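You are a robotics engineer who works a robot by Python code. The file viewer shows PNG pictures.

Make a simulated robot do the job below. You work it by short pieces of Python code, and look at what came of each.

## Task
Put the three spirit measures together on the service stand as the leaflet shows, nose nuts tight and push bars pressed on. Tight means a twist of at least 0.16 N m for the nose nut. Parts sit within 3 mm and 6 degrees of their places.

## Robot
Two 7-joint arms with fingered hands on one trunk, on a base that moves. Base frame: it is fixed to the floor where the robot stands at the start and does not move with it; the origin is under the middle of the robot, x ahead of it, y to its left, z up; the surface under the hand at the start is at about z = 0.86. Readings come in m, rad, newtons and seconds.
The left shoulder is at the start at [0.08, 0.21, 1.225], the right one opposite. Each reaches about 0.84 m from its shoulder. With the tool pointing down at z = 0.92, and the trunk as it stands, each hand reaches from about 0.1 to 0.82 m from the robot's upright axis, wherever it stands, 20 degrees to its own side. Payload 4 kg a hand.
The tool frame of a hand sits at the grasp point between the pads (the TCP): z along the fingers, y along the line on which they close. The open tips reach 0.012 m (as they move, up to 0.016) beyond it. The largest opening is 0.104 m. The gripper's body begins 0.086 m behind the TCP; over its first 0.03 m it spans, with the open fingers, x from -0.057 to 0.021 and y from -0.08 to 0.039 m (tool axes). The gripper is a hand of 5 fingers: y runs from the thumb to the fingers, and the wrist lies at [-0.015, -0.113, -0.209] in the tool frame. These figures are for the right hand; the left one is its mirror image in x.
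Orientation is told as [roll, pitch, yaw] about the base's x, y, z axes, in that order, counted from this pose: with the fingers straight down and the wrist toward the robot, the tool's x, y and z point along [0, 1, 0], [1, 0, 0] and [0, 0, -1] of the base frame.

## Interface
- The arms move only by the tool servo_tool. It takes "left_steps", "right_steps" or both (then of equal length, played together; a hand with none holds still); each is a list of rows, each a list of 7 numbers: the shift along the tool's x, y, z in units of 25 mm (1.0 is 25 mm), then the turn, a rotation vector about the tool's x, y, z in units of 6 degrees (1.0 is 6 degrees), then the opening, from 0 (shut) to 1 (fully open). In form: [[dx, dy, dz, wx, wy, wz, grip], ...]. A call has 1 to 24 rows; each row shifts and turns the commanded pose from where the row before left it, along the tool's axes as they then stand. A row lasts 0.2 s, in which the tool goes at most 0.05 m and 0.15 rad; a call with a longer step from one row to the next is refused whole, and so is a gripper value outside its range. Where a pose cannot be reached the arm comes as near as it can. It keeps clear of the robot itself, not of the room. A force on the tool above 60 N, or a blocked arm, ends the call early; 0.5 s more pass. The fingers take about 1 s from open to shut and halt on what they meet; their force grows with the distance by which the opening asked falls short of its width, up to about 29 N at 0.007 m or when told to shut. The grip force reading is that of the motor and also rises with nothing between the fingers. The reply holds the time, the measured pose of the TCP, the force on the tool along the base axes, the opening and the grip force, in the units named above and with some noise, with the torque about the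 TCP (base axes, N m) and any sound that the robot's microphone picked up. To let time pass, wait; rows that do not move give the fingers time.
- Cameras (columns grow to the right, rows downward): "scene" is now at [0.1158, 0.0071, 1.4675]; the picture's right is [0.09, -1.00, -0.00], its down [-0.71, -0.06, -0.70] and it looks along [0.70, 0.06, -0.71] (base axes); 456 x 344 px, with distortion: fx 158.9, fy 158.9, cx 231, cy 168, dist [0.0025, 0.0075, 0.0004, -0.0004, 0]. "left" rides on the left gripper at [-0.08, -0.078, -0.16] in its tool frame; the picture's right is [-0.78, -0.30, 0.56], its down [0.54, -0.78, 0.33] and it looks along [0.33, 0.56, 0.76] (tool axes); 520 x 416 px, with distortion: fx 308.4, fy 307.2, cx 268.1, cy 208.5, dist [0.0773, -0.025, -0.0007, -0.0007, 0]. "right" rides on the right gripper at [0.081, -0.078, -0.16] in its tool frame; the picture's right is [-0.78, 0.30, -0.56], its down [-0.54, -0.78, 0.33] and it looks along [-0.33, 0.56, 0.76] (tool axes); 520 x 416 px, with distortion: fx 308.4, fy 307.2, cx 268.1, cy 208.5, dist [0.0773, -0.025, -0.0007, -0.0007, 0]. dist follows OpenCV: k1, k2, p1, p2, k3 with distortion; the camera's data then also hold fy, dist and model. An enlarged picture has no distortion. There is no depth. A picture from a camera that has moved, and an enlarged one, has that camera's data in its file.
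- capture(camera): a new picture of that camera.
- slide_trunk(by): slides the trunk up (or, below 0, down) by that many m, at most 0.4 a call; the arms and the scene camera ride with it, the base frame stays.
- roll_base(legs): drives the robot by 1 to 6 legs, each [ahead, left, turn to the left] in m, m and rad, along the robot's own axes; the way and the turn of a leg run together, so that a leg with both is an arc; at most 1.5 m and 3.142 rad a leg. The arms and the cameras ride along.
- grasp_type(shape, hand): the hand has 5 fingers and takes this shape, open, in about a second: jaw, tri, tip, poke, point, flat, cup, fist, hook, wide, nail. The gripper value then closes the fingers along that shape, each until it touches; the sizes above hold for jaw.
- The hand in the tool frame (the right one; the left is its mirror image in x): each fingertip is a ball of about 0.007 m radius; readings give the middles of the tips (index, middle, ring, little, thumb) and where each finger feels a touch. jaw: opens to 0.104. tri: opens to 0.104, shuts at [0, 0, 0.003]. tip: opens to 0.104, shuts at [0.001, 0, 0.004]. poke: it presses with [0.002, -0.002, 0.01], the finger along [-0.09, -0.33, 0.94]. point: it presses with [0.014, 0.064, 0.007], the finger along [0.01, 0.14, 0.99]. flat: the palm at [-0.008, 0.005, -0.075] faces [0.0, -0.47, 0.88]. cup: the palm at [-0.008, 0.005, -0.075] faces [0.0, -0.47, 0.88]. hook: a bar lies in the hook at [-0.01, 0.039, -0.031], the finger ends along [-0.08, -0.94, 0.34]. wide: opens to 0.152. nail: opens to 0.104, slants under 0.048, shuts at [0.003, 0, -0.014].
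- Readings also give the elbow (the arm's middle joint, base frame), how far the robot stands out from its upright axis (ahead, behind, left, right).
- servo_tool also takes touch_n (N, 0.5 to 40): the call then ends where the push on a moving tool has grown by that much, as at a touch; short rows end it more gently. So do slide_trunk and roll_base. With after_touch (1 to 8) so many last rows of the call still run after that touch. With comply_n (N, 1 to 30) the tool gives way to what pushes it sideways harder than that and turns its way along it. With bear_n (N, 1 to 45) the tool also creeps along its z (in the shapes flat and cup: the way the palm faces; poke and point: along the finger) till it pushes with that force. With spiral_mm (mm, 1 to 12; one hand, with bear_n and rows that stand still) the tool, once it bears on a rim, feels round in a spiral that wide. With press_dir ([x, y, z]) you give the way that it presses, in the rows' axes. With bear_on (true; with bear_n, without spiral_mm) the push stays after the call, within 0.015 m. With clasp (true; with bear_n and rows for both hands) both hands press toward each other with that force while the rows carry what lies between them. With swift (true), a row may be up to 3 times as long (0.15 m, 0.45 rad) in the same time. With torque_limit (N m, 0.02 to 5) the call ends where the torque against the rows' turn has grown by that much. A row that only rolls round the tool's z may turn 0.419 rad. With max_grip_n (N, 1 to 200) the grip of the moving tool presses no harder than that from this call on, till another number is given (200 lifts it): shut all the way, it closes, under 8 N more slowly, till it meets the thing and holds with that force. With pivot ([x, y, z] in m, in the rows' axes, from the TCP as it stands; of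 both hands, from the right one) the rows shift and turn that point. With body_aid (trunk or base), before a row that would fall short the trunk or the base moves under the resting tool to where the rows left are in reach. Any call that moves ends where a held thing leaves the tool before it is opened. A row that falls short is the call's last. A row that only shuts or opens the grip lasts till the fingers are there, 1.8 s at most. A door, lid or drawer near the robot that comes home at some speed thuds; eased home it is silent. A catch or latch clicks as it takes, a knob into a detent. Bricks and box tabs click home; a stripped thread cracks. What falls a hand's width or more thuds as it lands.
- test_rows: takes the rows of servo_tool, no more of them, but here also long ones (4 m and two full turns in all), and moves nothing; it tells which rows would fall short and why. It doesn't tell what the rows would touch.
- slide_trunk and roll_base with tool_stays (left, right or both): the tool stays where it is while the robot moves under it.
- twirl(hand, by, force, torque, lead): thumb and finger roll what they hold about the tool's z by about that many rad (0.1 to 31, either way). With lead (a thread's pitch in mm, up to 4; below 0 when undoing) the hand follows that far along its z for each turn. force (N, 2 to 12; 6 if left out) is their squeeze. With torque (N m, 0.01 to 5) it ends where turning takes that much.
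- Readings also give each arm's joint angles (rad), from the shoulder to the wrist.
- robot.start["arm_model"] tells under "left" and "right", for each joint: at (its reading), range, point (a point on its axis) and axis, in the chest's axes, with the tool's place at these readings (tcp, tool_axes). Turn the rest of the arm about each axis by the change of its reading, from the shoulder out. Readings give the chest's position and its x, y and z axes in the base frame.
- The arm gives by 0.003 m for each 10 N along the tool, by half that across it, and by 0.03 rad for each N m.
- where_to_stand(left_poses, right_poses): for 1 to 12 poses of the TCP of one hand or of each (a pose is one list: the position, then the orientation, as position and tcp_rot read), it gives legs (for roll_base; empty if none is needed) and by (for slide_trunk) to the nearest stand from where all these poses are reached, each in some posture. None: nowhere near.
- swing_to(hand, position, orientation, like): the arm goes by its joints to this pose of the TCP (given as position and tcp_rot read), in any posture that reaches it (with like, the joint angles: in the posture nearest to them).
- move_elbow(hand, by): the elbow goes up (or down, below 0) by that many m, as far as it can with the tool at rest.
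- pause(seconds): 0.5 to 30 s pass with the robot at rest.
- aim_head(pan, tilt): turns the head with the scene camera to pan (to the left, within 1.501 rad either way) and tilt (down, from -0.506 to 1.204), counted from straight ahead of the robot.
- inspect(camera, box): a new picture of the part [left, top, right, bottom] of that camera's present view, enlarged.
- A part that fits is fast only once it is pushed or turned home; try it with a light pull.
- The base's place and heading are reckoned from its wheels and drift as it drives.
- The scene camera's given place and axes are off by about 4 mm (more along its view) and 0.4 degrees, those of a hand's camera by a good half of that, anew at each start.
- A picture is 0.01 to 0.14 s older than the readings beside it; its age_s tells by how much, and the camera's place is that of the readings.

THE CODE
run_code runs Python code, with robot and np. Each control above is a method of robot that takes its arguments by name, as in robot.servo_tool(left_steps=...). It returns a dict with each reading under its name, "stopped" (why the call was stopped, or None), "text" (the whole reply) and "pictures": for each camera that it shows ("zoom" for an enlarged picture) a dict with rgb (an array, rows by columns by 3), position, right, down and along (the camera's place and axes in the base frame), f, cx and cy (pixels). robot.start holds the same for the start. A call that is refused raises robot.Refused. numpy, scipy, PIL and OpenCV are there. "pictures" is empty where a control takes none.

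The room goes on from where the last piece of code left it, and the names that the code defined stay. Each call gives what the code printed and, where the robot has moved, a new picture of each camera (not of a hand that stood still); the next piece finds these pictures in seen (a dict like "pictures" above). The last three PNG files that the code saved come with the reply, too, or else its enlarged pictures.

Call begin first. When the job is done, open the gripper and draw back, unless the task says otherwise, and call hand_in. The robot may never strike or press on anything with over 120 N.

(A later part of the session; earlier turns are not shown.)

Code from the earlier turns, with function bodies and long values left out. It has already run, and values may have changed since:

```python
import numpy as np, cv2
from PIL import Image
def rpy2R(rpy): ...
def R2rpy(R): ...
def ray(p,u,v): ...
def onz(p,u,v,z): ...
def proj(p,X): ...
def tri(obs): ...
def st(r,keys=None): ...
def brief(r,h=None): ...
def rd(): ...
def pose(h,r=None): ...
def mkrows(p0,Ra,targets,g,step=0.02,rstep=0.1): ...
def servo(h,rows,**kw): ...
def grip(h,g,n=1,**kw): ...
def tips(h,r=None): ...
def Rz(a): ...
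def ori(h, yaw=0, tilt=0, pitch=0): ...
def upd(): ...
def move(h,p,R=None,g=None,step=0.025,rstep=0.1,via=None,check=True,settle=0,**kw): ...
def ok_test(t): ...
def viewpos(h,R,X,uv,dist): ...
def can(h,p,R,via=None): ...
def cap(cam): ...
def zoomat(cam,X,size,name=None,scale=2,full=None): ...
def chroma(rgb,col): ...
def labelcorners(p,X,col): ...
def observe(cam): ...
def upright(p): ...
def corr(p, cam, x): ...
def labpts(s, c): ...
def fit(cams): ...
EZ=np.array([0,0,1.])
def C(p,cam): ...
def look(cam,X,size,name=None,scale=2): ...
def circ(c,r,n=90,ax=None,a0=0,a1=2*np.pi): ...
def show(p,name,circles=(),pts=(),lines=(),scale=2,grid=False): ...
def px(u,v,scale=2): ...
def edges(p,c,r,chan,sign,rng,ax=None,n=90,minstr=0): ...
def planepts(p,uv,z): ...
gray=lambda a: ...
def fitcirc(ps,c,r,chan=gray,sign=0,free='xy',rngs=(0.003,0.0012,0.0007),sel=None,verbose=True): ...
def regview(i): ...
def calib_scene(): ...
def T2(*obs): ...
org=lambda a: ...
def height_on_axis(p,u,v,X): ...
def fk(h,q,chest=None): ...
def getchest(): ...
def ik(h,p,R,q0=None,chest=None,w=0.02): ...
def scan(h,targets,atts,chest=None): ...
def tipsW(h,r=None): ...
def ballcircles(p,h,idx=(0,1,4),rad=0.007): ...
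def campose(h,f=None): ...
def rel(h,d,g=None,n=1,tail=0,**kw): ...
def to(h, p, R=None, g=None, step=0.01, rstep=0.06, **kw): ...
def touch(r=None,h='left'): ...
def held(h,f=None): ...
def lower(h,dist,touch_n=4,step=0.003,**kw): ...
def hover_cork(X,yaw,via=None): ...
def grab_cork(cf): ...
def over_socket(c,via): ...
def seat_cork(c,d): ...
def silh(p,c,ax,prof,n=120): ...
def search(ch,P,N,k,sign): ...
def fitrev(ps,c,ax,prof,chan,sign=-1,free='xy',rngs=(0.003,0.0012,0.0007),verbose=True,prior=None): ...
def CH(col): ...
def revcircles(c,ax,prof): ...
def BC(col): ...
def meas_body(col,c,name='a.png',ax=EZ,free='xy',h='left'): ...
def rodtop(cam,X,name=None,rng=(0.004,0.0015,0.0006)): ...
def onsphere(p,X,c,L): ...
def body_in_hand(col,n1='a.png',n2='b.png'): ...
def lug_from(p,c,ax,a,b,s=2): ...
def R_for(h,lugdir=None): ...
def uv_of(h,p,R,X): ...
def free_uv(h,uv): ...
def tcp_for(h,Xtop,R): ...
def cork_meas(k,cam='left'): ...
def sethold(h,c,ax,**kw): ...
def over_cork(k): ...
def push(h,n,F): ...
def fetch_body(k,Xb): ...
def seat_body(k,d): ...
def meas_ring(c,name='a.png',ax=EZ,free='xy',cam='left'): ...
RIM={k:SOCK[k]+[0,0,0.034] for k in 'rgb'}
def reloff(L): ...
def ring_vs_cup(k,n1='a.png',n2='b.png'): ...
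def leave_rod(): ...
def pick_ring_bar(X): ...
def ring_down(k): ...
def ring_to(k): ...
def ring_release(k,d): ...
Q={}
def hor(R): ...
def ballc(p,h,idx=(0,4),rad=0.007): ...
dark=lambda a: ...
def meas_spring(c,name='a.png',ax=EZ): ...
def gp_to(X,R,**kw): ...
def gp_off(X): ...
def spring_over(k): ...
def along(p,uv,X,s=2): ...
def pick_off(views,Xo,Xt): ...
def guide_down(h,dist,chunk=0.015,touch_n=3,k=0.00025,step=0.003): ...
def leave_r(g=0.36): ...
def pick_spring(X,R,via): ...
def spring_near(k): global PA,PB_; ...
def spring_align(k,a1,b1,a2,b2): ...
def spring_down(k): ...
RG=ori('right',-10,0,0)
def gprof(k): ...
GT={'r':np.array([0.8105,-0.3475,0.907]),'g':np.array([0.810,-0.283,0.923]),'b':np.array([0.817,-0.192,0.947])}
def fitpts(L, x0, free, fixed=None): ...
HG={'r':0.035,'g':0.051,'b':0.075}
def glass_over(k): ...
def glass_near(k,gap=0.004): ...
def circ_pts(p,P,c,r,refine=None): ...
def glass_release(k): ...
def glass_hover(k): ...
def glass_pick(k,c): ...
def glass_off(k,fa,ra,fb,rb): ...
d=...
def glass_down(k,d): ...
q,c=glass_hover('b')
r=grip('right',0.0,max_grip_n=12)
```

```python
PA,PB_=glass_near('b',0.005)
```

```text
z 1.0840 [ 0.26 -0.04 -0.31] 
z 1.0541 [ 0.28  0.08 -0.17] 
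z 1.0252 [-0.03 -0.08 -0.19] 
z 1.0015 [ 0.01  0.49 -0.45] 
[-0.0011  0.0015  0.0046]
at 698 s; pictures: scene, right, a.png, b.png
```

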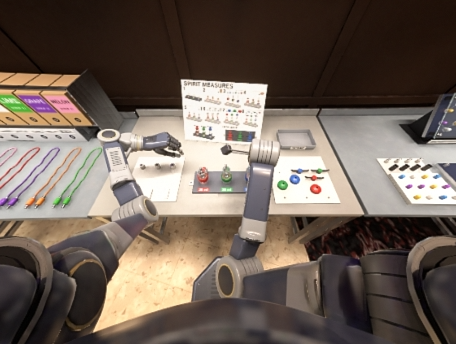

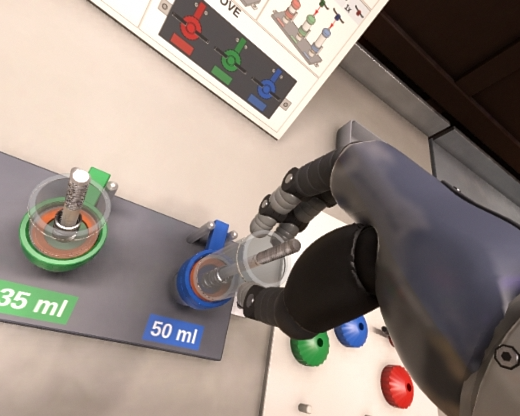

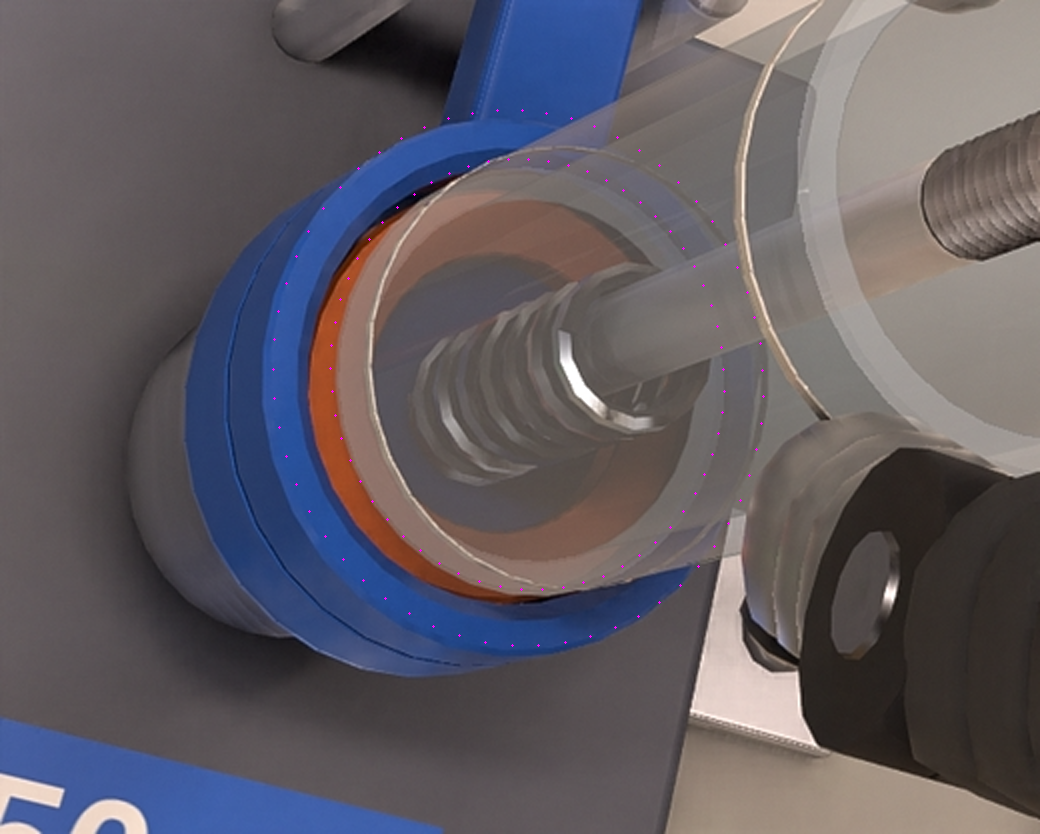

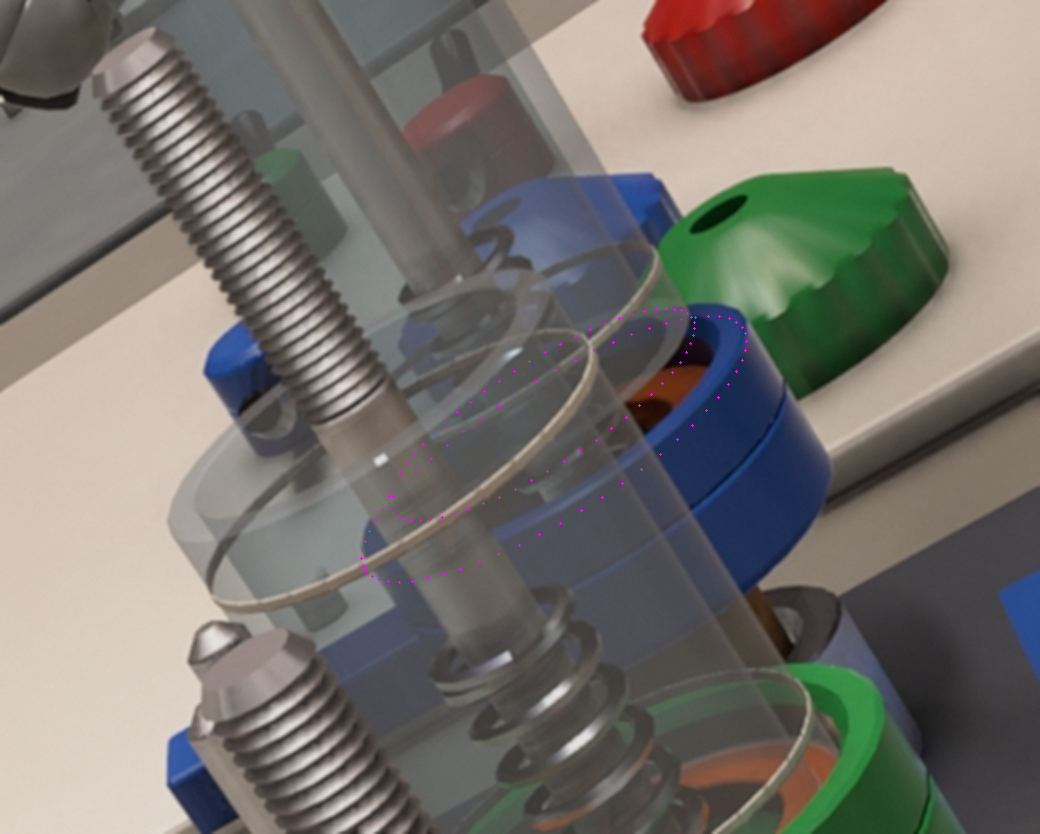

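```python
d=glass_off('b',[(336,370),(350,290),(385,225),(350,460),(400,540),(470,585),(525,596)],[(262,380),(280,270),(335,190),(410,135),(490,118),(280,480),(350,590),(440,645),(520,657),(620,630)],
 [(690,325),(680,350),(650,380),(620,402)],[(745,330),(735,360),(700,405),(640,455),(560,505),(500,535),(362,550),(720,304)])
```

```text
[ 0.7228 -0.0024  0.9296] [-0.21 -0.07  0.29 -0.02  0.13  0.07 -0.03]
   [ 0.7234 -0.0027  0.925 ] [-0.11  0.15 -0.07  0.13  0.02 -0.11  0.06  0.1   0.06 -0.01]
   [ 0.7222 -0.0068  0.9296] [-0.35  0.59  0.27 -0.64]
   [ 0.7236 -0.0077  0.925 ] [-0.09  0.22  0.62  0.24 -0.58 -0.74  0.37 -0.28]
[-0.9727  0.3329  4.5231] [0.39, 0.39]
at 698 s; pictures: a.png, b.png
```

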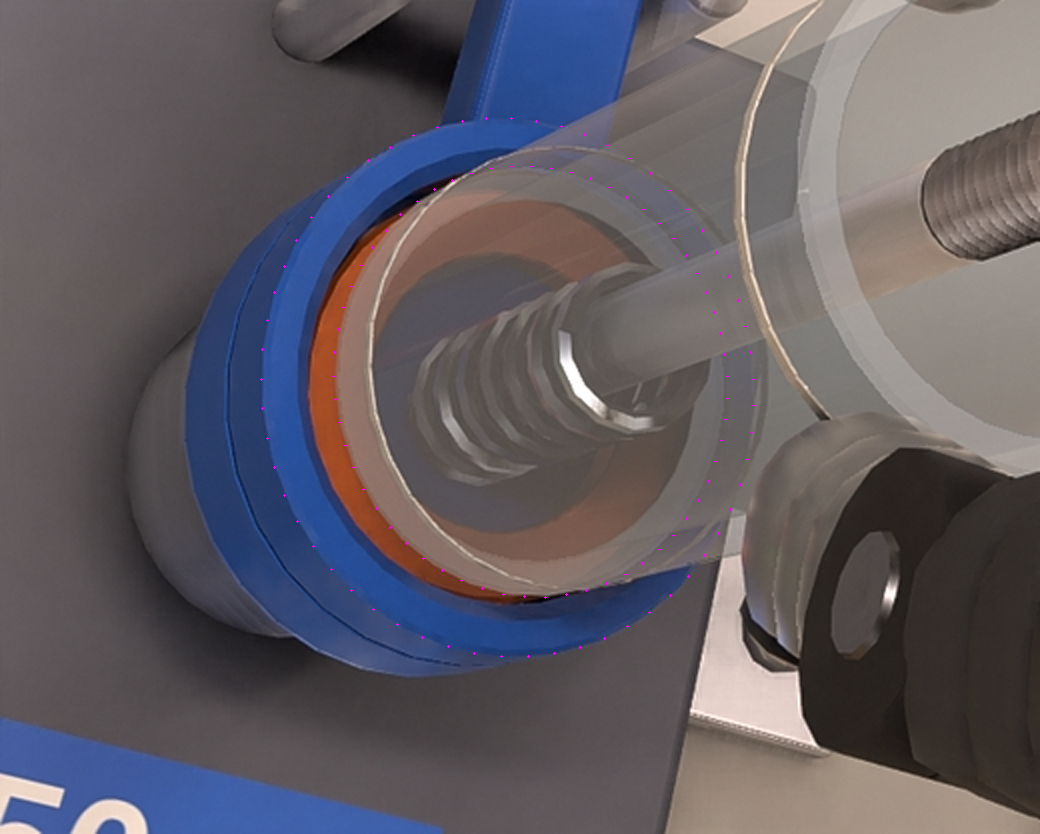

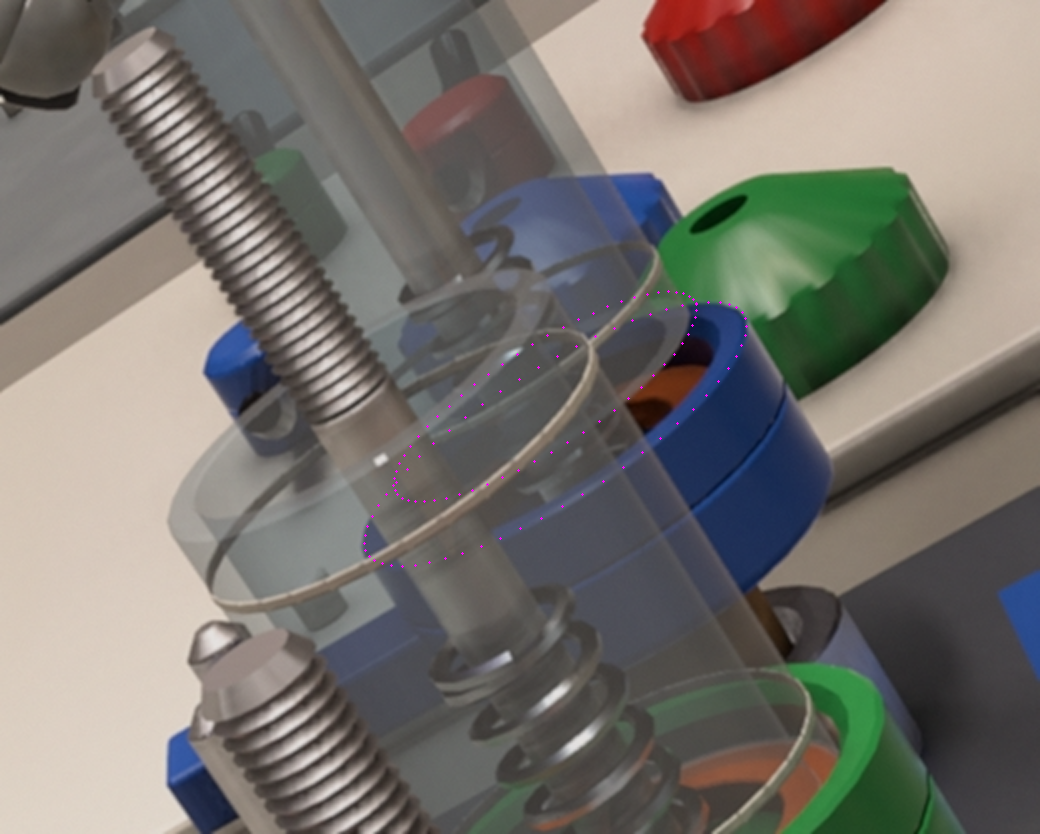

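```python
glass_down('b',np.array([-0.0008,0.0003,0.0045]))
```

```text
lowered 8.8 of 11.0 mm stop: stopped in row 11 (right hand): the force on the tool changed by as much as was asked; the commanded pose now lies on the row's line, as far along as the tool got F [1.0, -0.6, 0.9] z 0.9927 []
[-0.05, -0.01, 0.49]
[ 0.0002  0.0005 -0.0025]
at 703 s; pictures: scene, right, a.png, b.png
```

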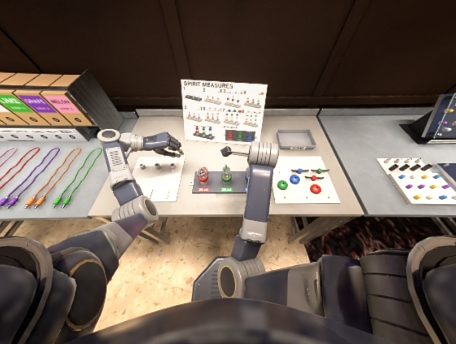

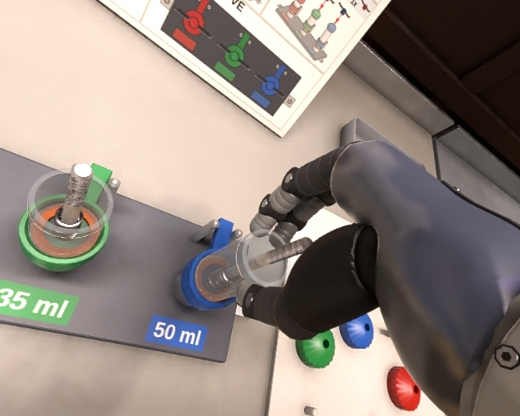

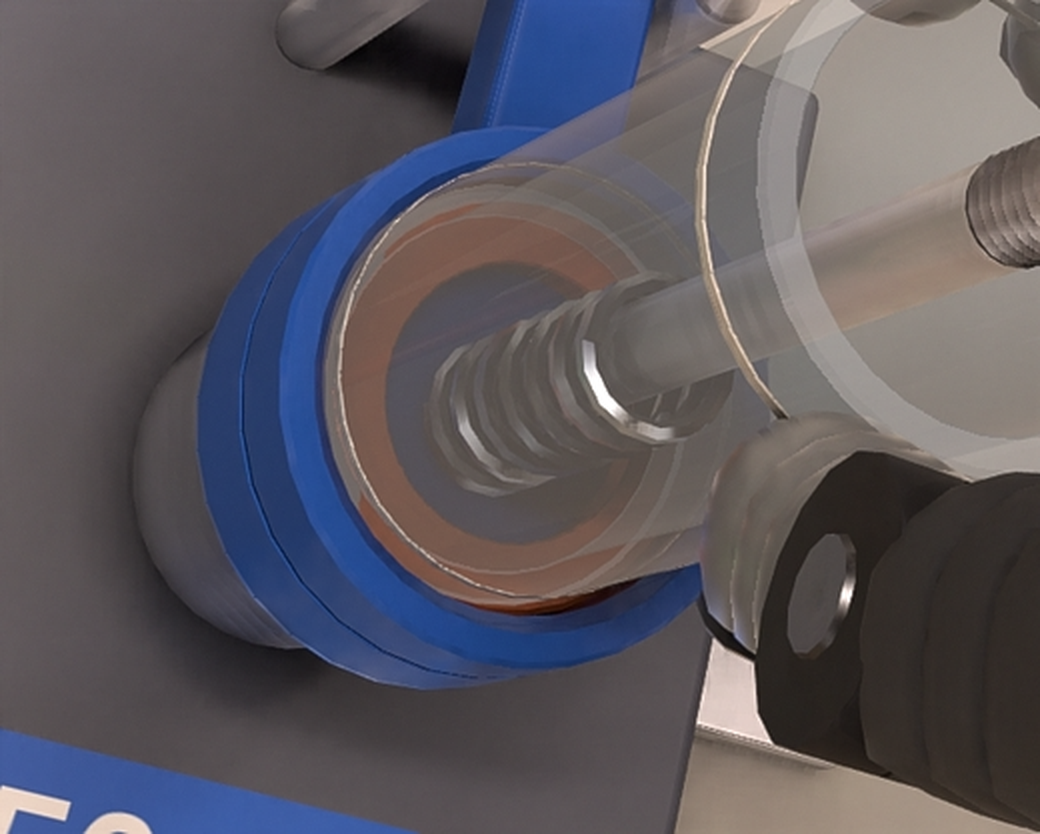

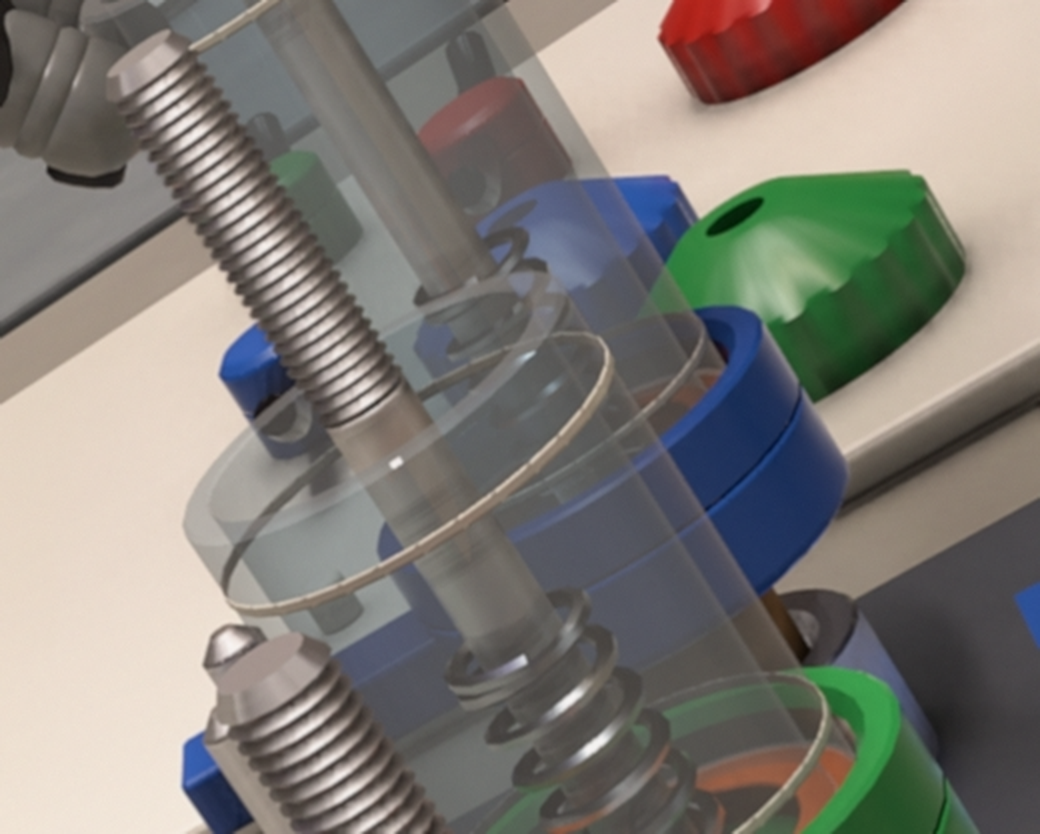

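```python
glass_release('b')
rel('right',[0,0,0.015],n=1)
move('right',[0.74,0.10,1.085],RG,step=0.025);upd()
robot.inspect(camera='right',box=[130,0,450,200])
q=robot.inspect(camera='right',box=[130,0,450,200])['pictures']['zoom'];Image.fromarray(q['rgb']).resize((q['rgb'].shape[1]*2,q['rgb'].shape[0]*2),Image.BICUBIC).save('a.png')
```

```text
push [0.7238, -0.0038, 0.9925] [0.05, 0.21, 1.73]
at 709 s; pictures: scene, right, c.png, a.png
```

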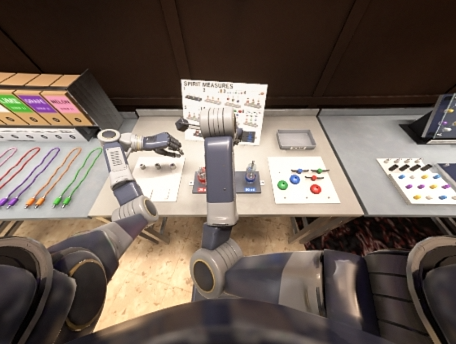

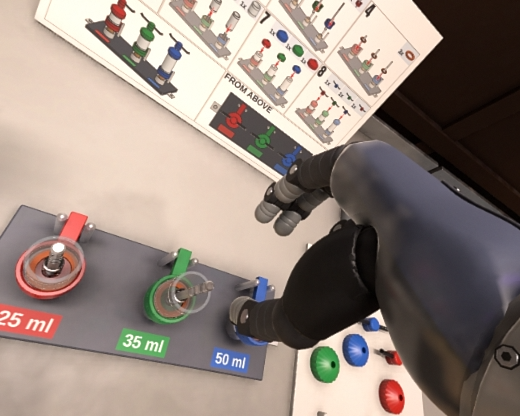

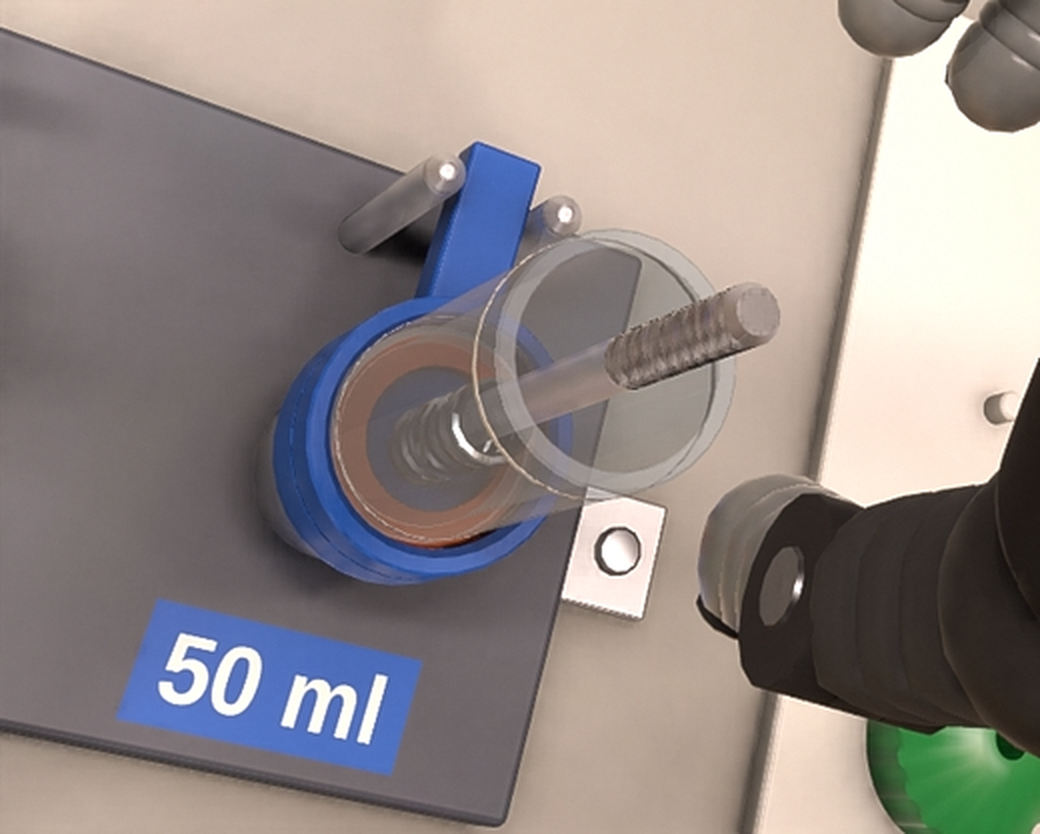

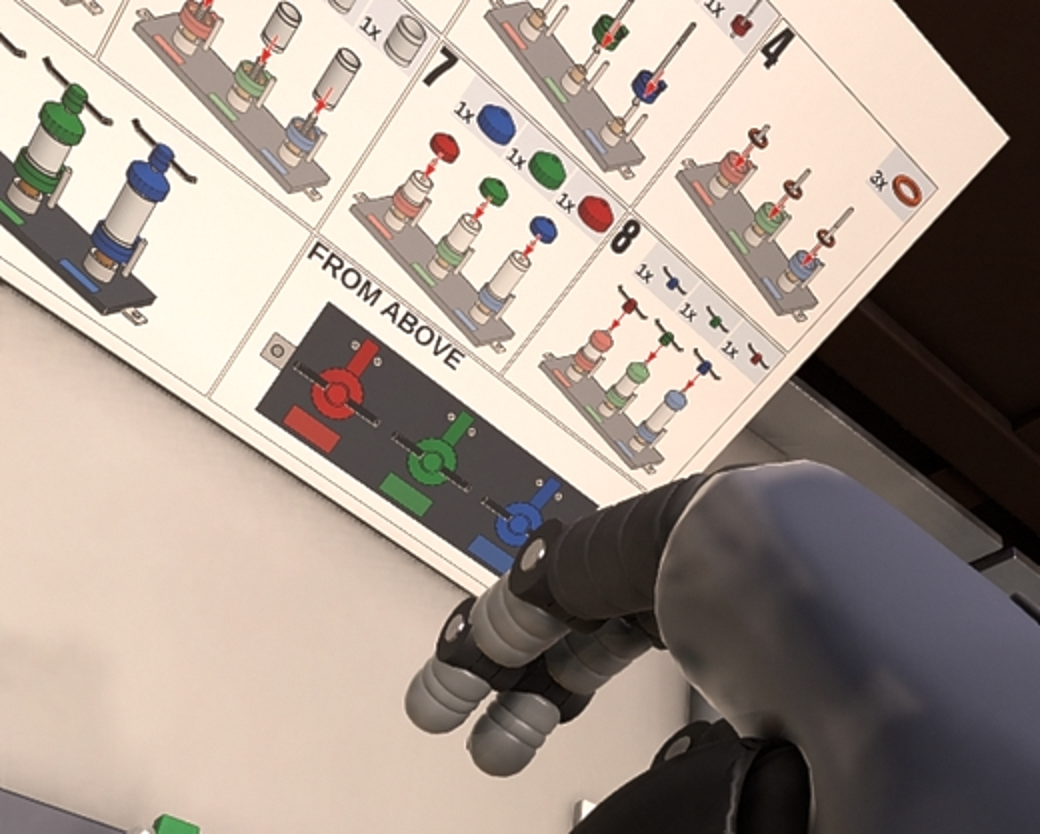

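```python
move('right',[0.70,-0.27,1.0],RG,via=[([0.68,-0.14,1.085],RG)],step=0.03);upd()
NV1={k:look('right',Q['nut'+k]-[0,0,0.012],0.08) for k in 'rgb'}
W1=C(cap('right'),'right')
RN=ori('right',-70,0,0)
print(can('right',[0.66,-0.30,0.95],RN))
move('right',[0.66,-0.33,0.96],RN,step=0.03);upd()
NV2={k:look('right',Q['nut'+k]-[0,0,0.012],0.08) for k in 'rgb'}
W2=C(cap('right'),'right')
print({k:(NV1[k] is not None,NV2[k] is not None) for k in 'rgb'})
show(NV1['b'],'a.png');show(NV2['b'],'b.png');show(NV2['r'],'c.png')
```

```text
(True, 'every row is in reach')
{'r': (True, True), 'g': (True, False), 'b': (True, False)}
Traceback (most recent call last):
  File "code124", line 10, in <module>
    show(NV1['b'],'a.png');show(NV2['b'],'b.png');show(NV2['r'],'c.png')
                           ~~~~^^^^^^^^^^^^^^^^^^
  File "code14", line 15, in show
    im=cv2.resize(p['rgb'],None,fx=scale,fy=scale,interpolation=cv2.INTER_CUBIC)
                  ~^^^^^^^
TypeError: 'NoneType' object is not subscriptable
at 716 s; pictures: scene, right, a.png
```

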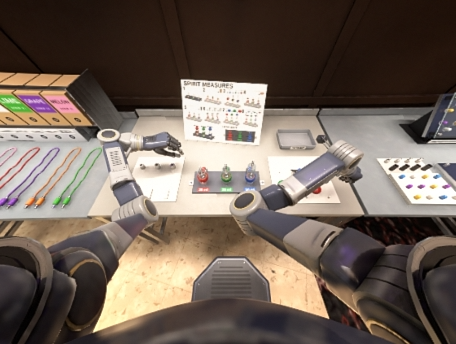

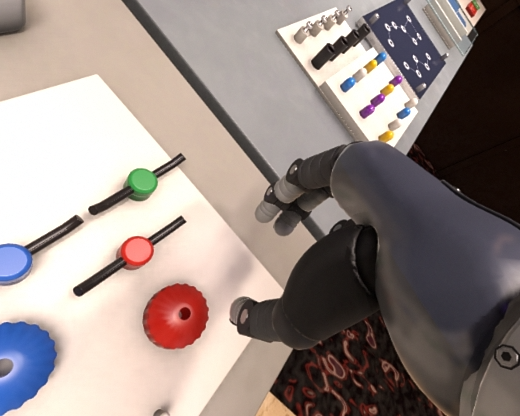

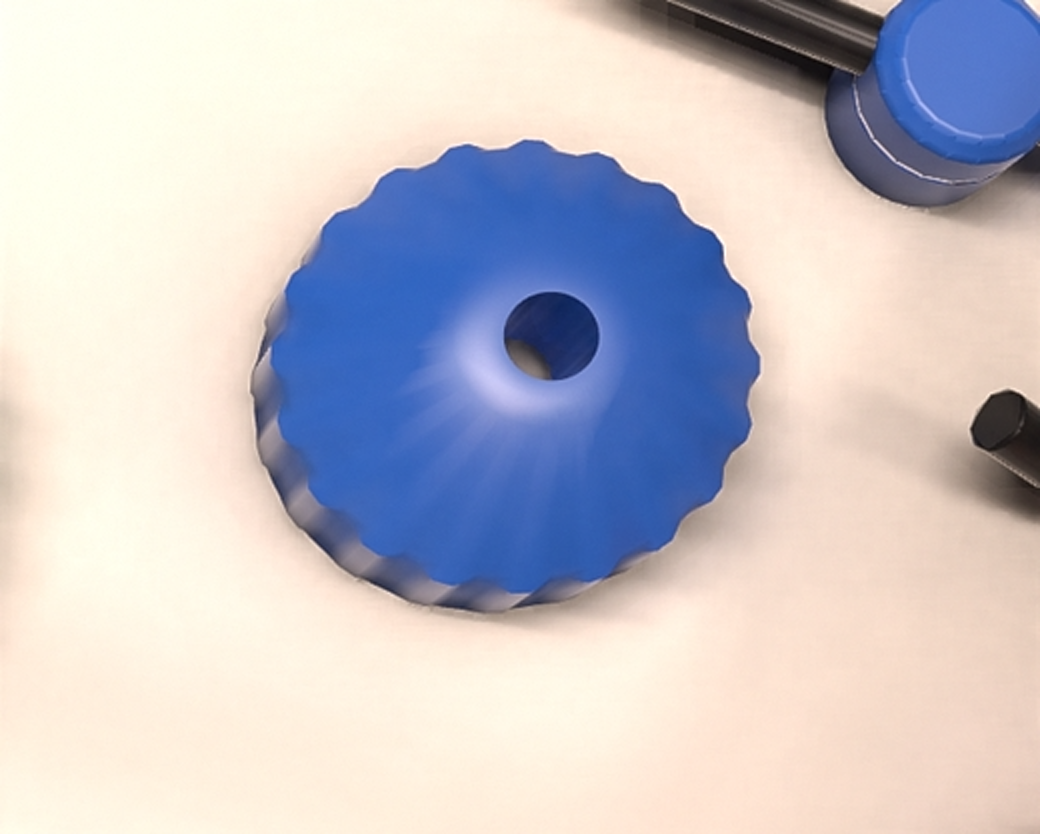

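```python
NL=look('left',Q['nutr']-[0,0,0.012],0.08)
show(NV1['r'],'a.png');show(NV2['r'],'b.png');show(NL,'c.png')
```

```text
at 716 s; pictures: a.png, b.png, c.png
```

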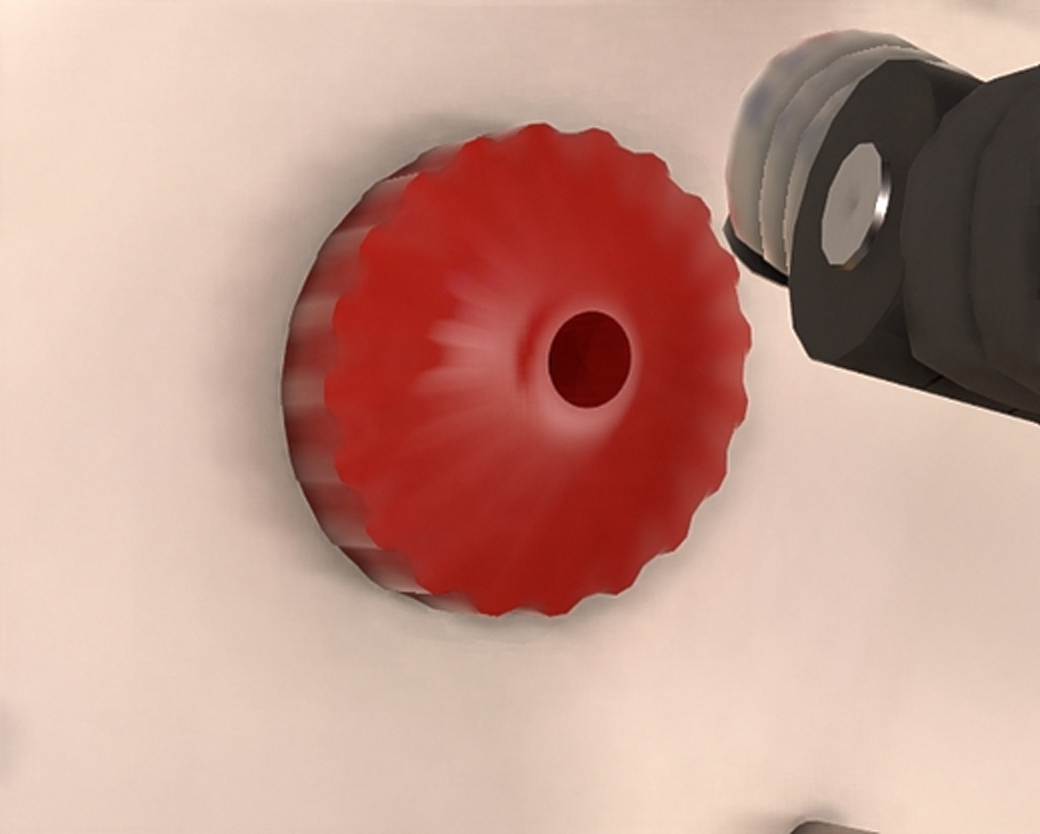

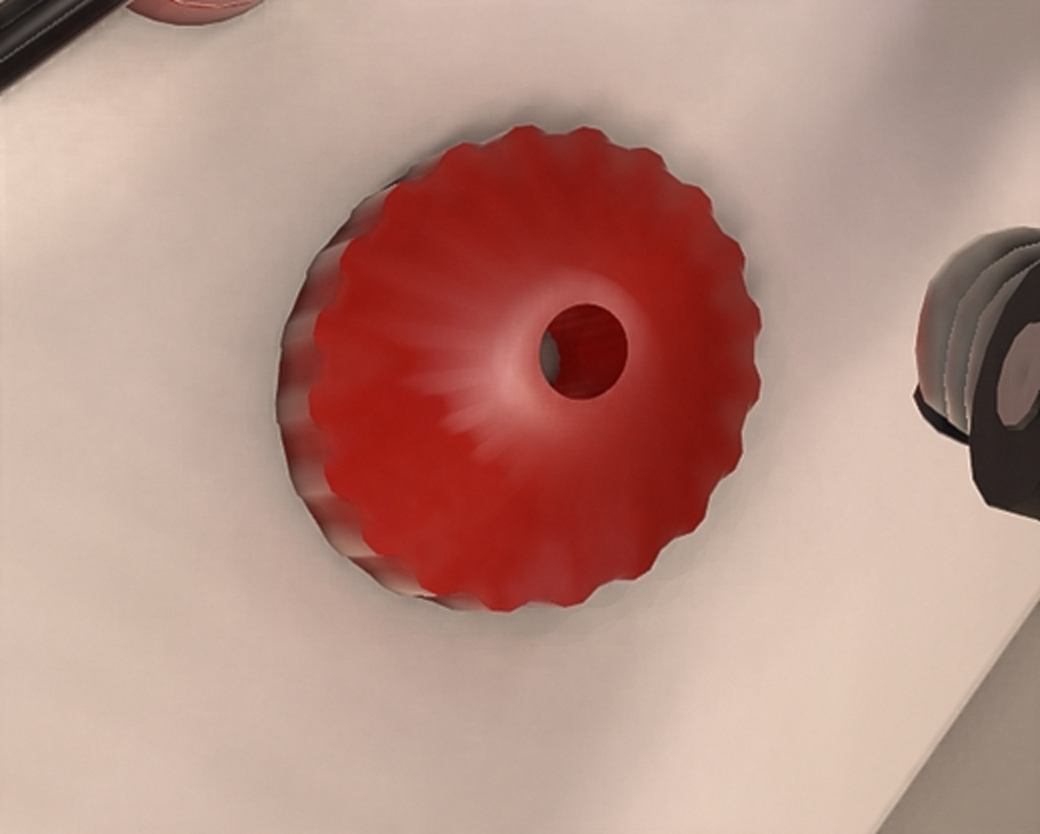

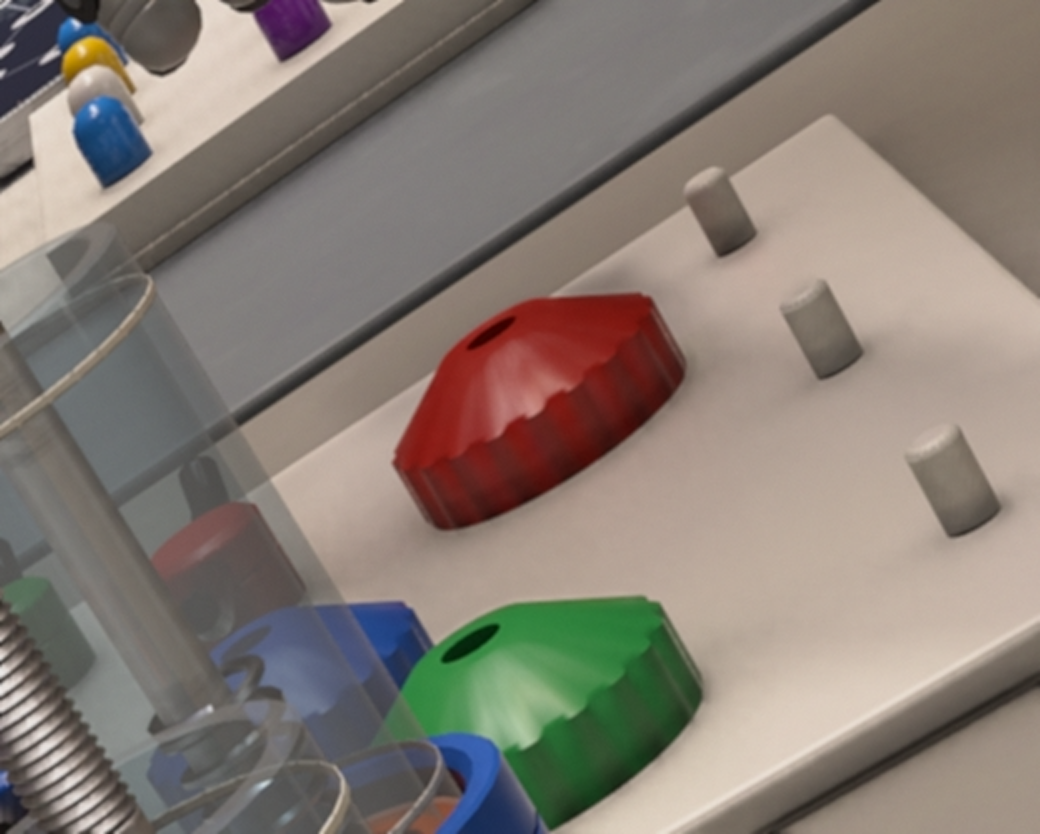

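```python
X,e=T2((NV1['r'],590,359,2),(NV2['r'],584,351,2),(NL,491,333,2));print(X,e)
x=fitcirc([NV1['r'],NV2['r']],X,0.0043,gray,+1,'xyzr',rngs=(0.001,0.0005))
x2=fitcirc([NV2['r']],x[:3],x[3],gray,+1,'xyr',rngs=(0.0007,0.0004))
NUT=[(0,0.007),(-0.012,0.0228),(-0.024,0.0228)]
for L in (0.012,0.014,0.016):
    print(L,(proj(NV2['r'],circ(x2[:3]-[0,0,L],x2[3],360))[:,0].max()+0.5)*2)
show(NV2['r'],'a.png',circles=revcircles(x2[:3],EZ,NUT)+[(x2[:3],x2[3]),(x2[:3]-[0,0,0.014],x2[3])])
c,ax=fitrev([NL],x2[:3],EZ,NUT,BC('r'),free='xz')
show(NL,'b.png',circles=revcircles(c,EZ,NUT))
```

```text
[ 0.6604 -0.2921  0.8903] [1.62 1.   1.14]
circle [ 0.66   -0.2932  0.8898  0.0043] inl 98 / 104
circle [ 0.66   -0.2932  0.8898  0.0043] inl 90 / 90
0.012 583.4752024435684
0.014 576.4362170765877
0.016 569.4873082754718
rev [ 0.6592 -0.2932  0.8914] ax [0. 0. 1.] inl 72 / 120
at 716 s; pictures: a.png, b.png
```

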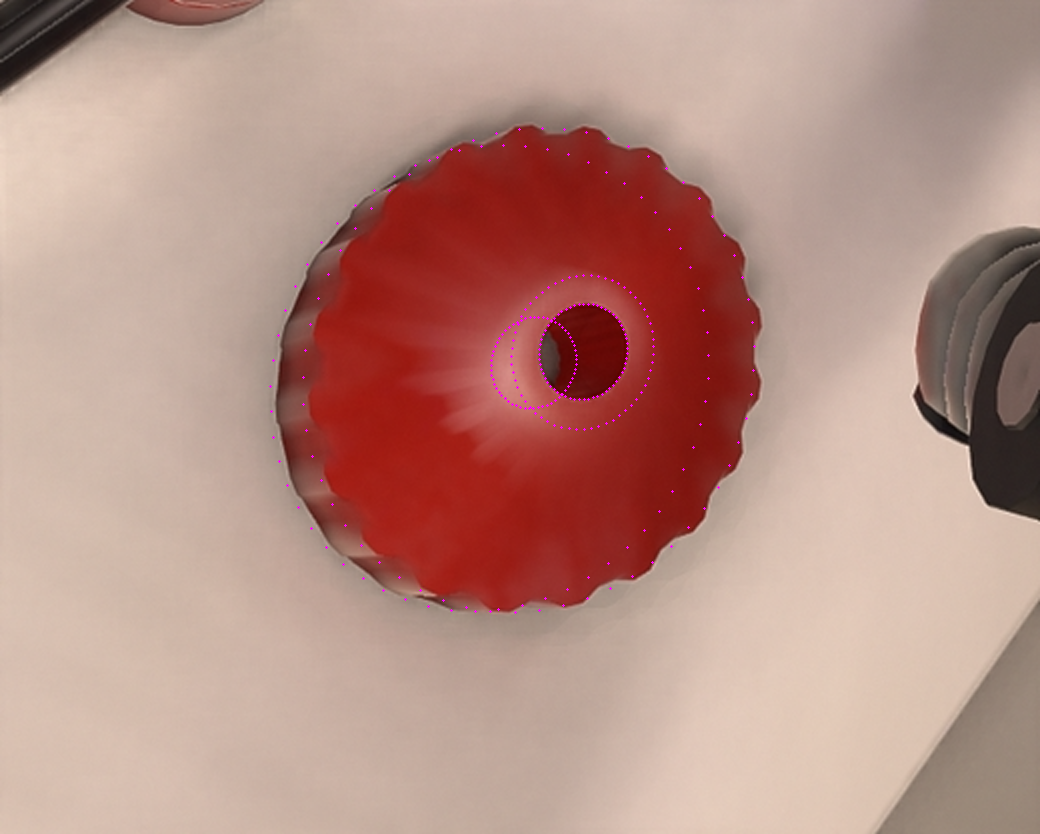

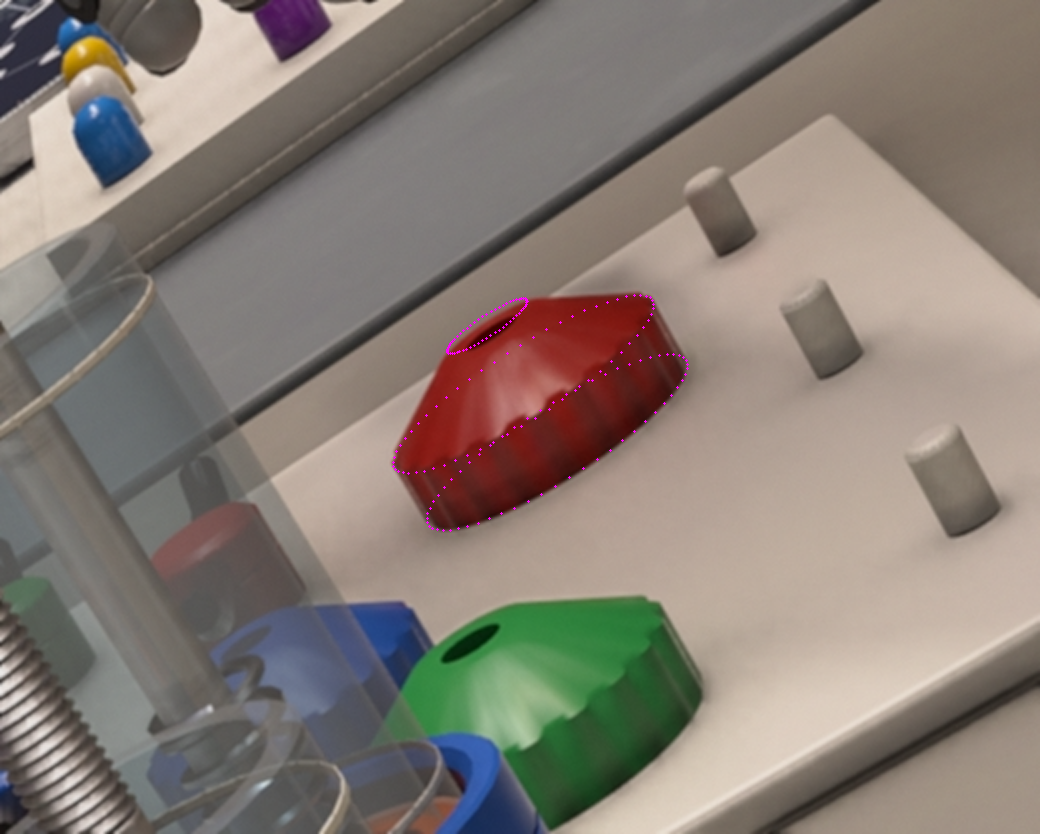

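```python
NUT=[(0,0.007),(-0.0115,0.0228),(-0.023,0.0228)]
NT={'r':x2[:3].copy()}
for k in 'gb':
    xx=fitcirc([NV1[k]],np.r_[Q['nut'+k][:2],0.890],0.0043,gray,+1,'xy',rngs=(0.004,0.002,0.0006));NT[k]=xx[:3]
def hole(X,name=None,rngs=(0.003,0.0015,0.0006),size=0.07):
    q=look('right',np.array(X)-[0,0,0.008],size)
    x=fitcirc([q],X,0.0043,gray,+1,'xy',rngs=rngs)
    if name: show(q,name,circles=revcircles(x[:3],EZ,NUT[1:])+[(x[:3],0.0043)]+ballc(q,'right',(0,1,4)))
    return x[:3],q
grip('right',0.58)
move('right',NT['r']+[0,0,0.014],RN,step=0.015);upd()
c,q=hole(NT['r'],'a.png')
pc,Rc=campose('right');print(Rc.T@(c-pc),tips('right'))
```

```text
circle [ 0.6942 -0.1506  0.89    0.0043] inl 90 / 90
circle [ 0.7187 -0.215   0.89    0.0043] inl 90 / 90
circle [ 0.6601 -0.2931  0.8898  0.0043] inl 82 / 82
[0.0012 0.0015 0.0138] [[ 0.0084  0.0369  0.0042]
 [-0.0083  0.0375  0.0035]
 [-0.0246 -0.0061 -0.0561]
 [-0.0364 -0.0076 -0.0624]
 [-0.0007 -0.038   0.0027]]
at 719 s; pictures: scene, right, a.png
```

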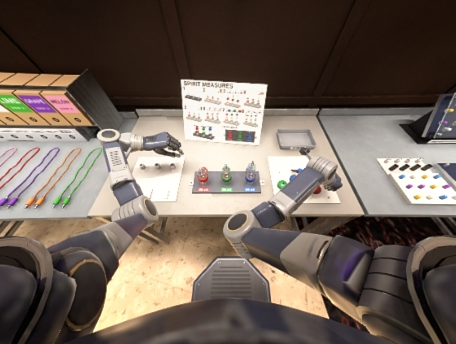

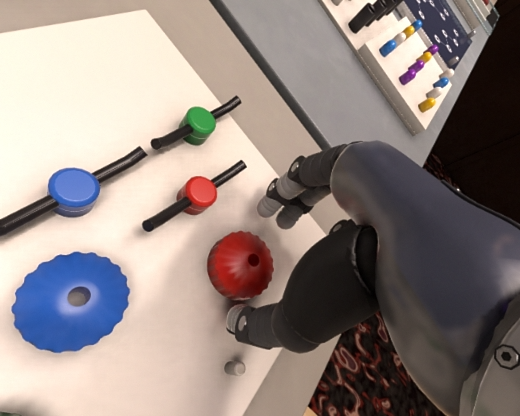

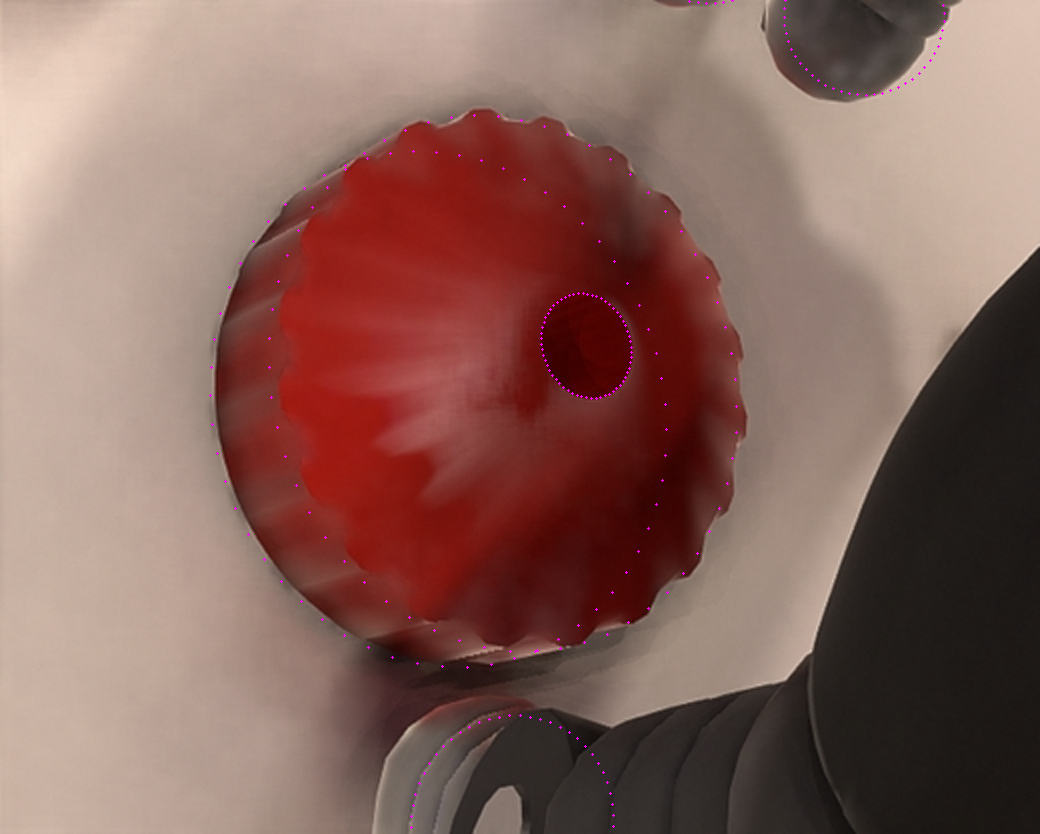

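```python
def nut_down(c):
    pc,Rc=campose('right');t=Rc.T@(c-pc);d=Rc@np.array([t[0]-0.0016,t[1]-0.0002,0]);d[2]=0
    rel('right',d,n=1)
    dz=t[2]+0.0125
    r=lower('right',dz-0.006,2,step=0.003)
    if r['stopped']: raise RuntimeError('early touch')
    r=lower('right',0.006,1.5,step=0.001);print(r.get('right_touch'))
    pc,Rc=campose('right');print('nut top in tool',Rc.T@(c-pc))
    return r
r=nut_down(c)
c1,q=hole(c,'a.png',size=0.09)
```

```text
lowered 19.9 of 20.3 mm stop: None F [-0.4, -0.3, -0.2] z 0.8825 []
lowered 2.9 of 6.0 mm stop: stopped in row 5 (right hand): the force on the tool changed by as much as was asked; the commanded pose now lies on the row's line, as far along as the tool got F [0.8, 0.0, 0.8] z 0.8796 []
[None, [-0.0117, 0.0373, 0.012], None, None, None]
nut top in tool [ 0.0025 -0.0001 -0.0098]
circle [ 0.6607 -0.2896  0.8898  0.0043] inl 48 / 72
at 723 s; pictures: scene, right, a.png
```

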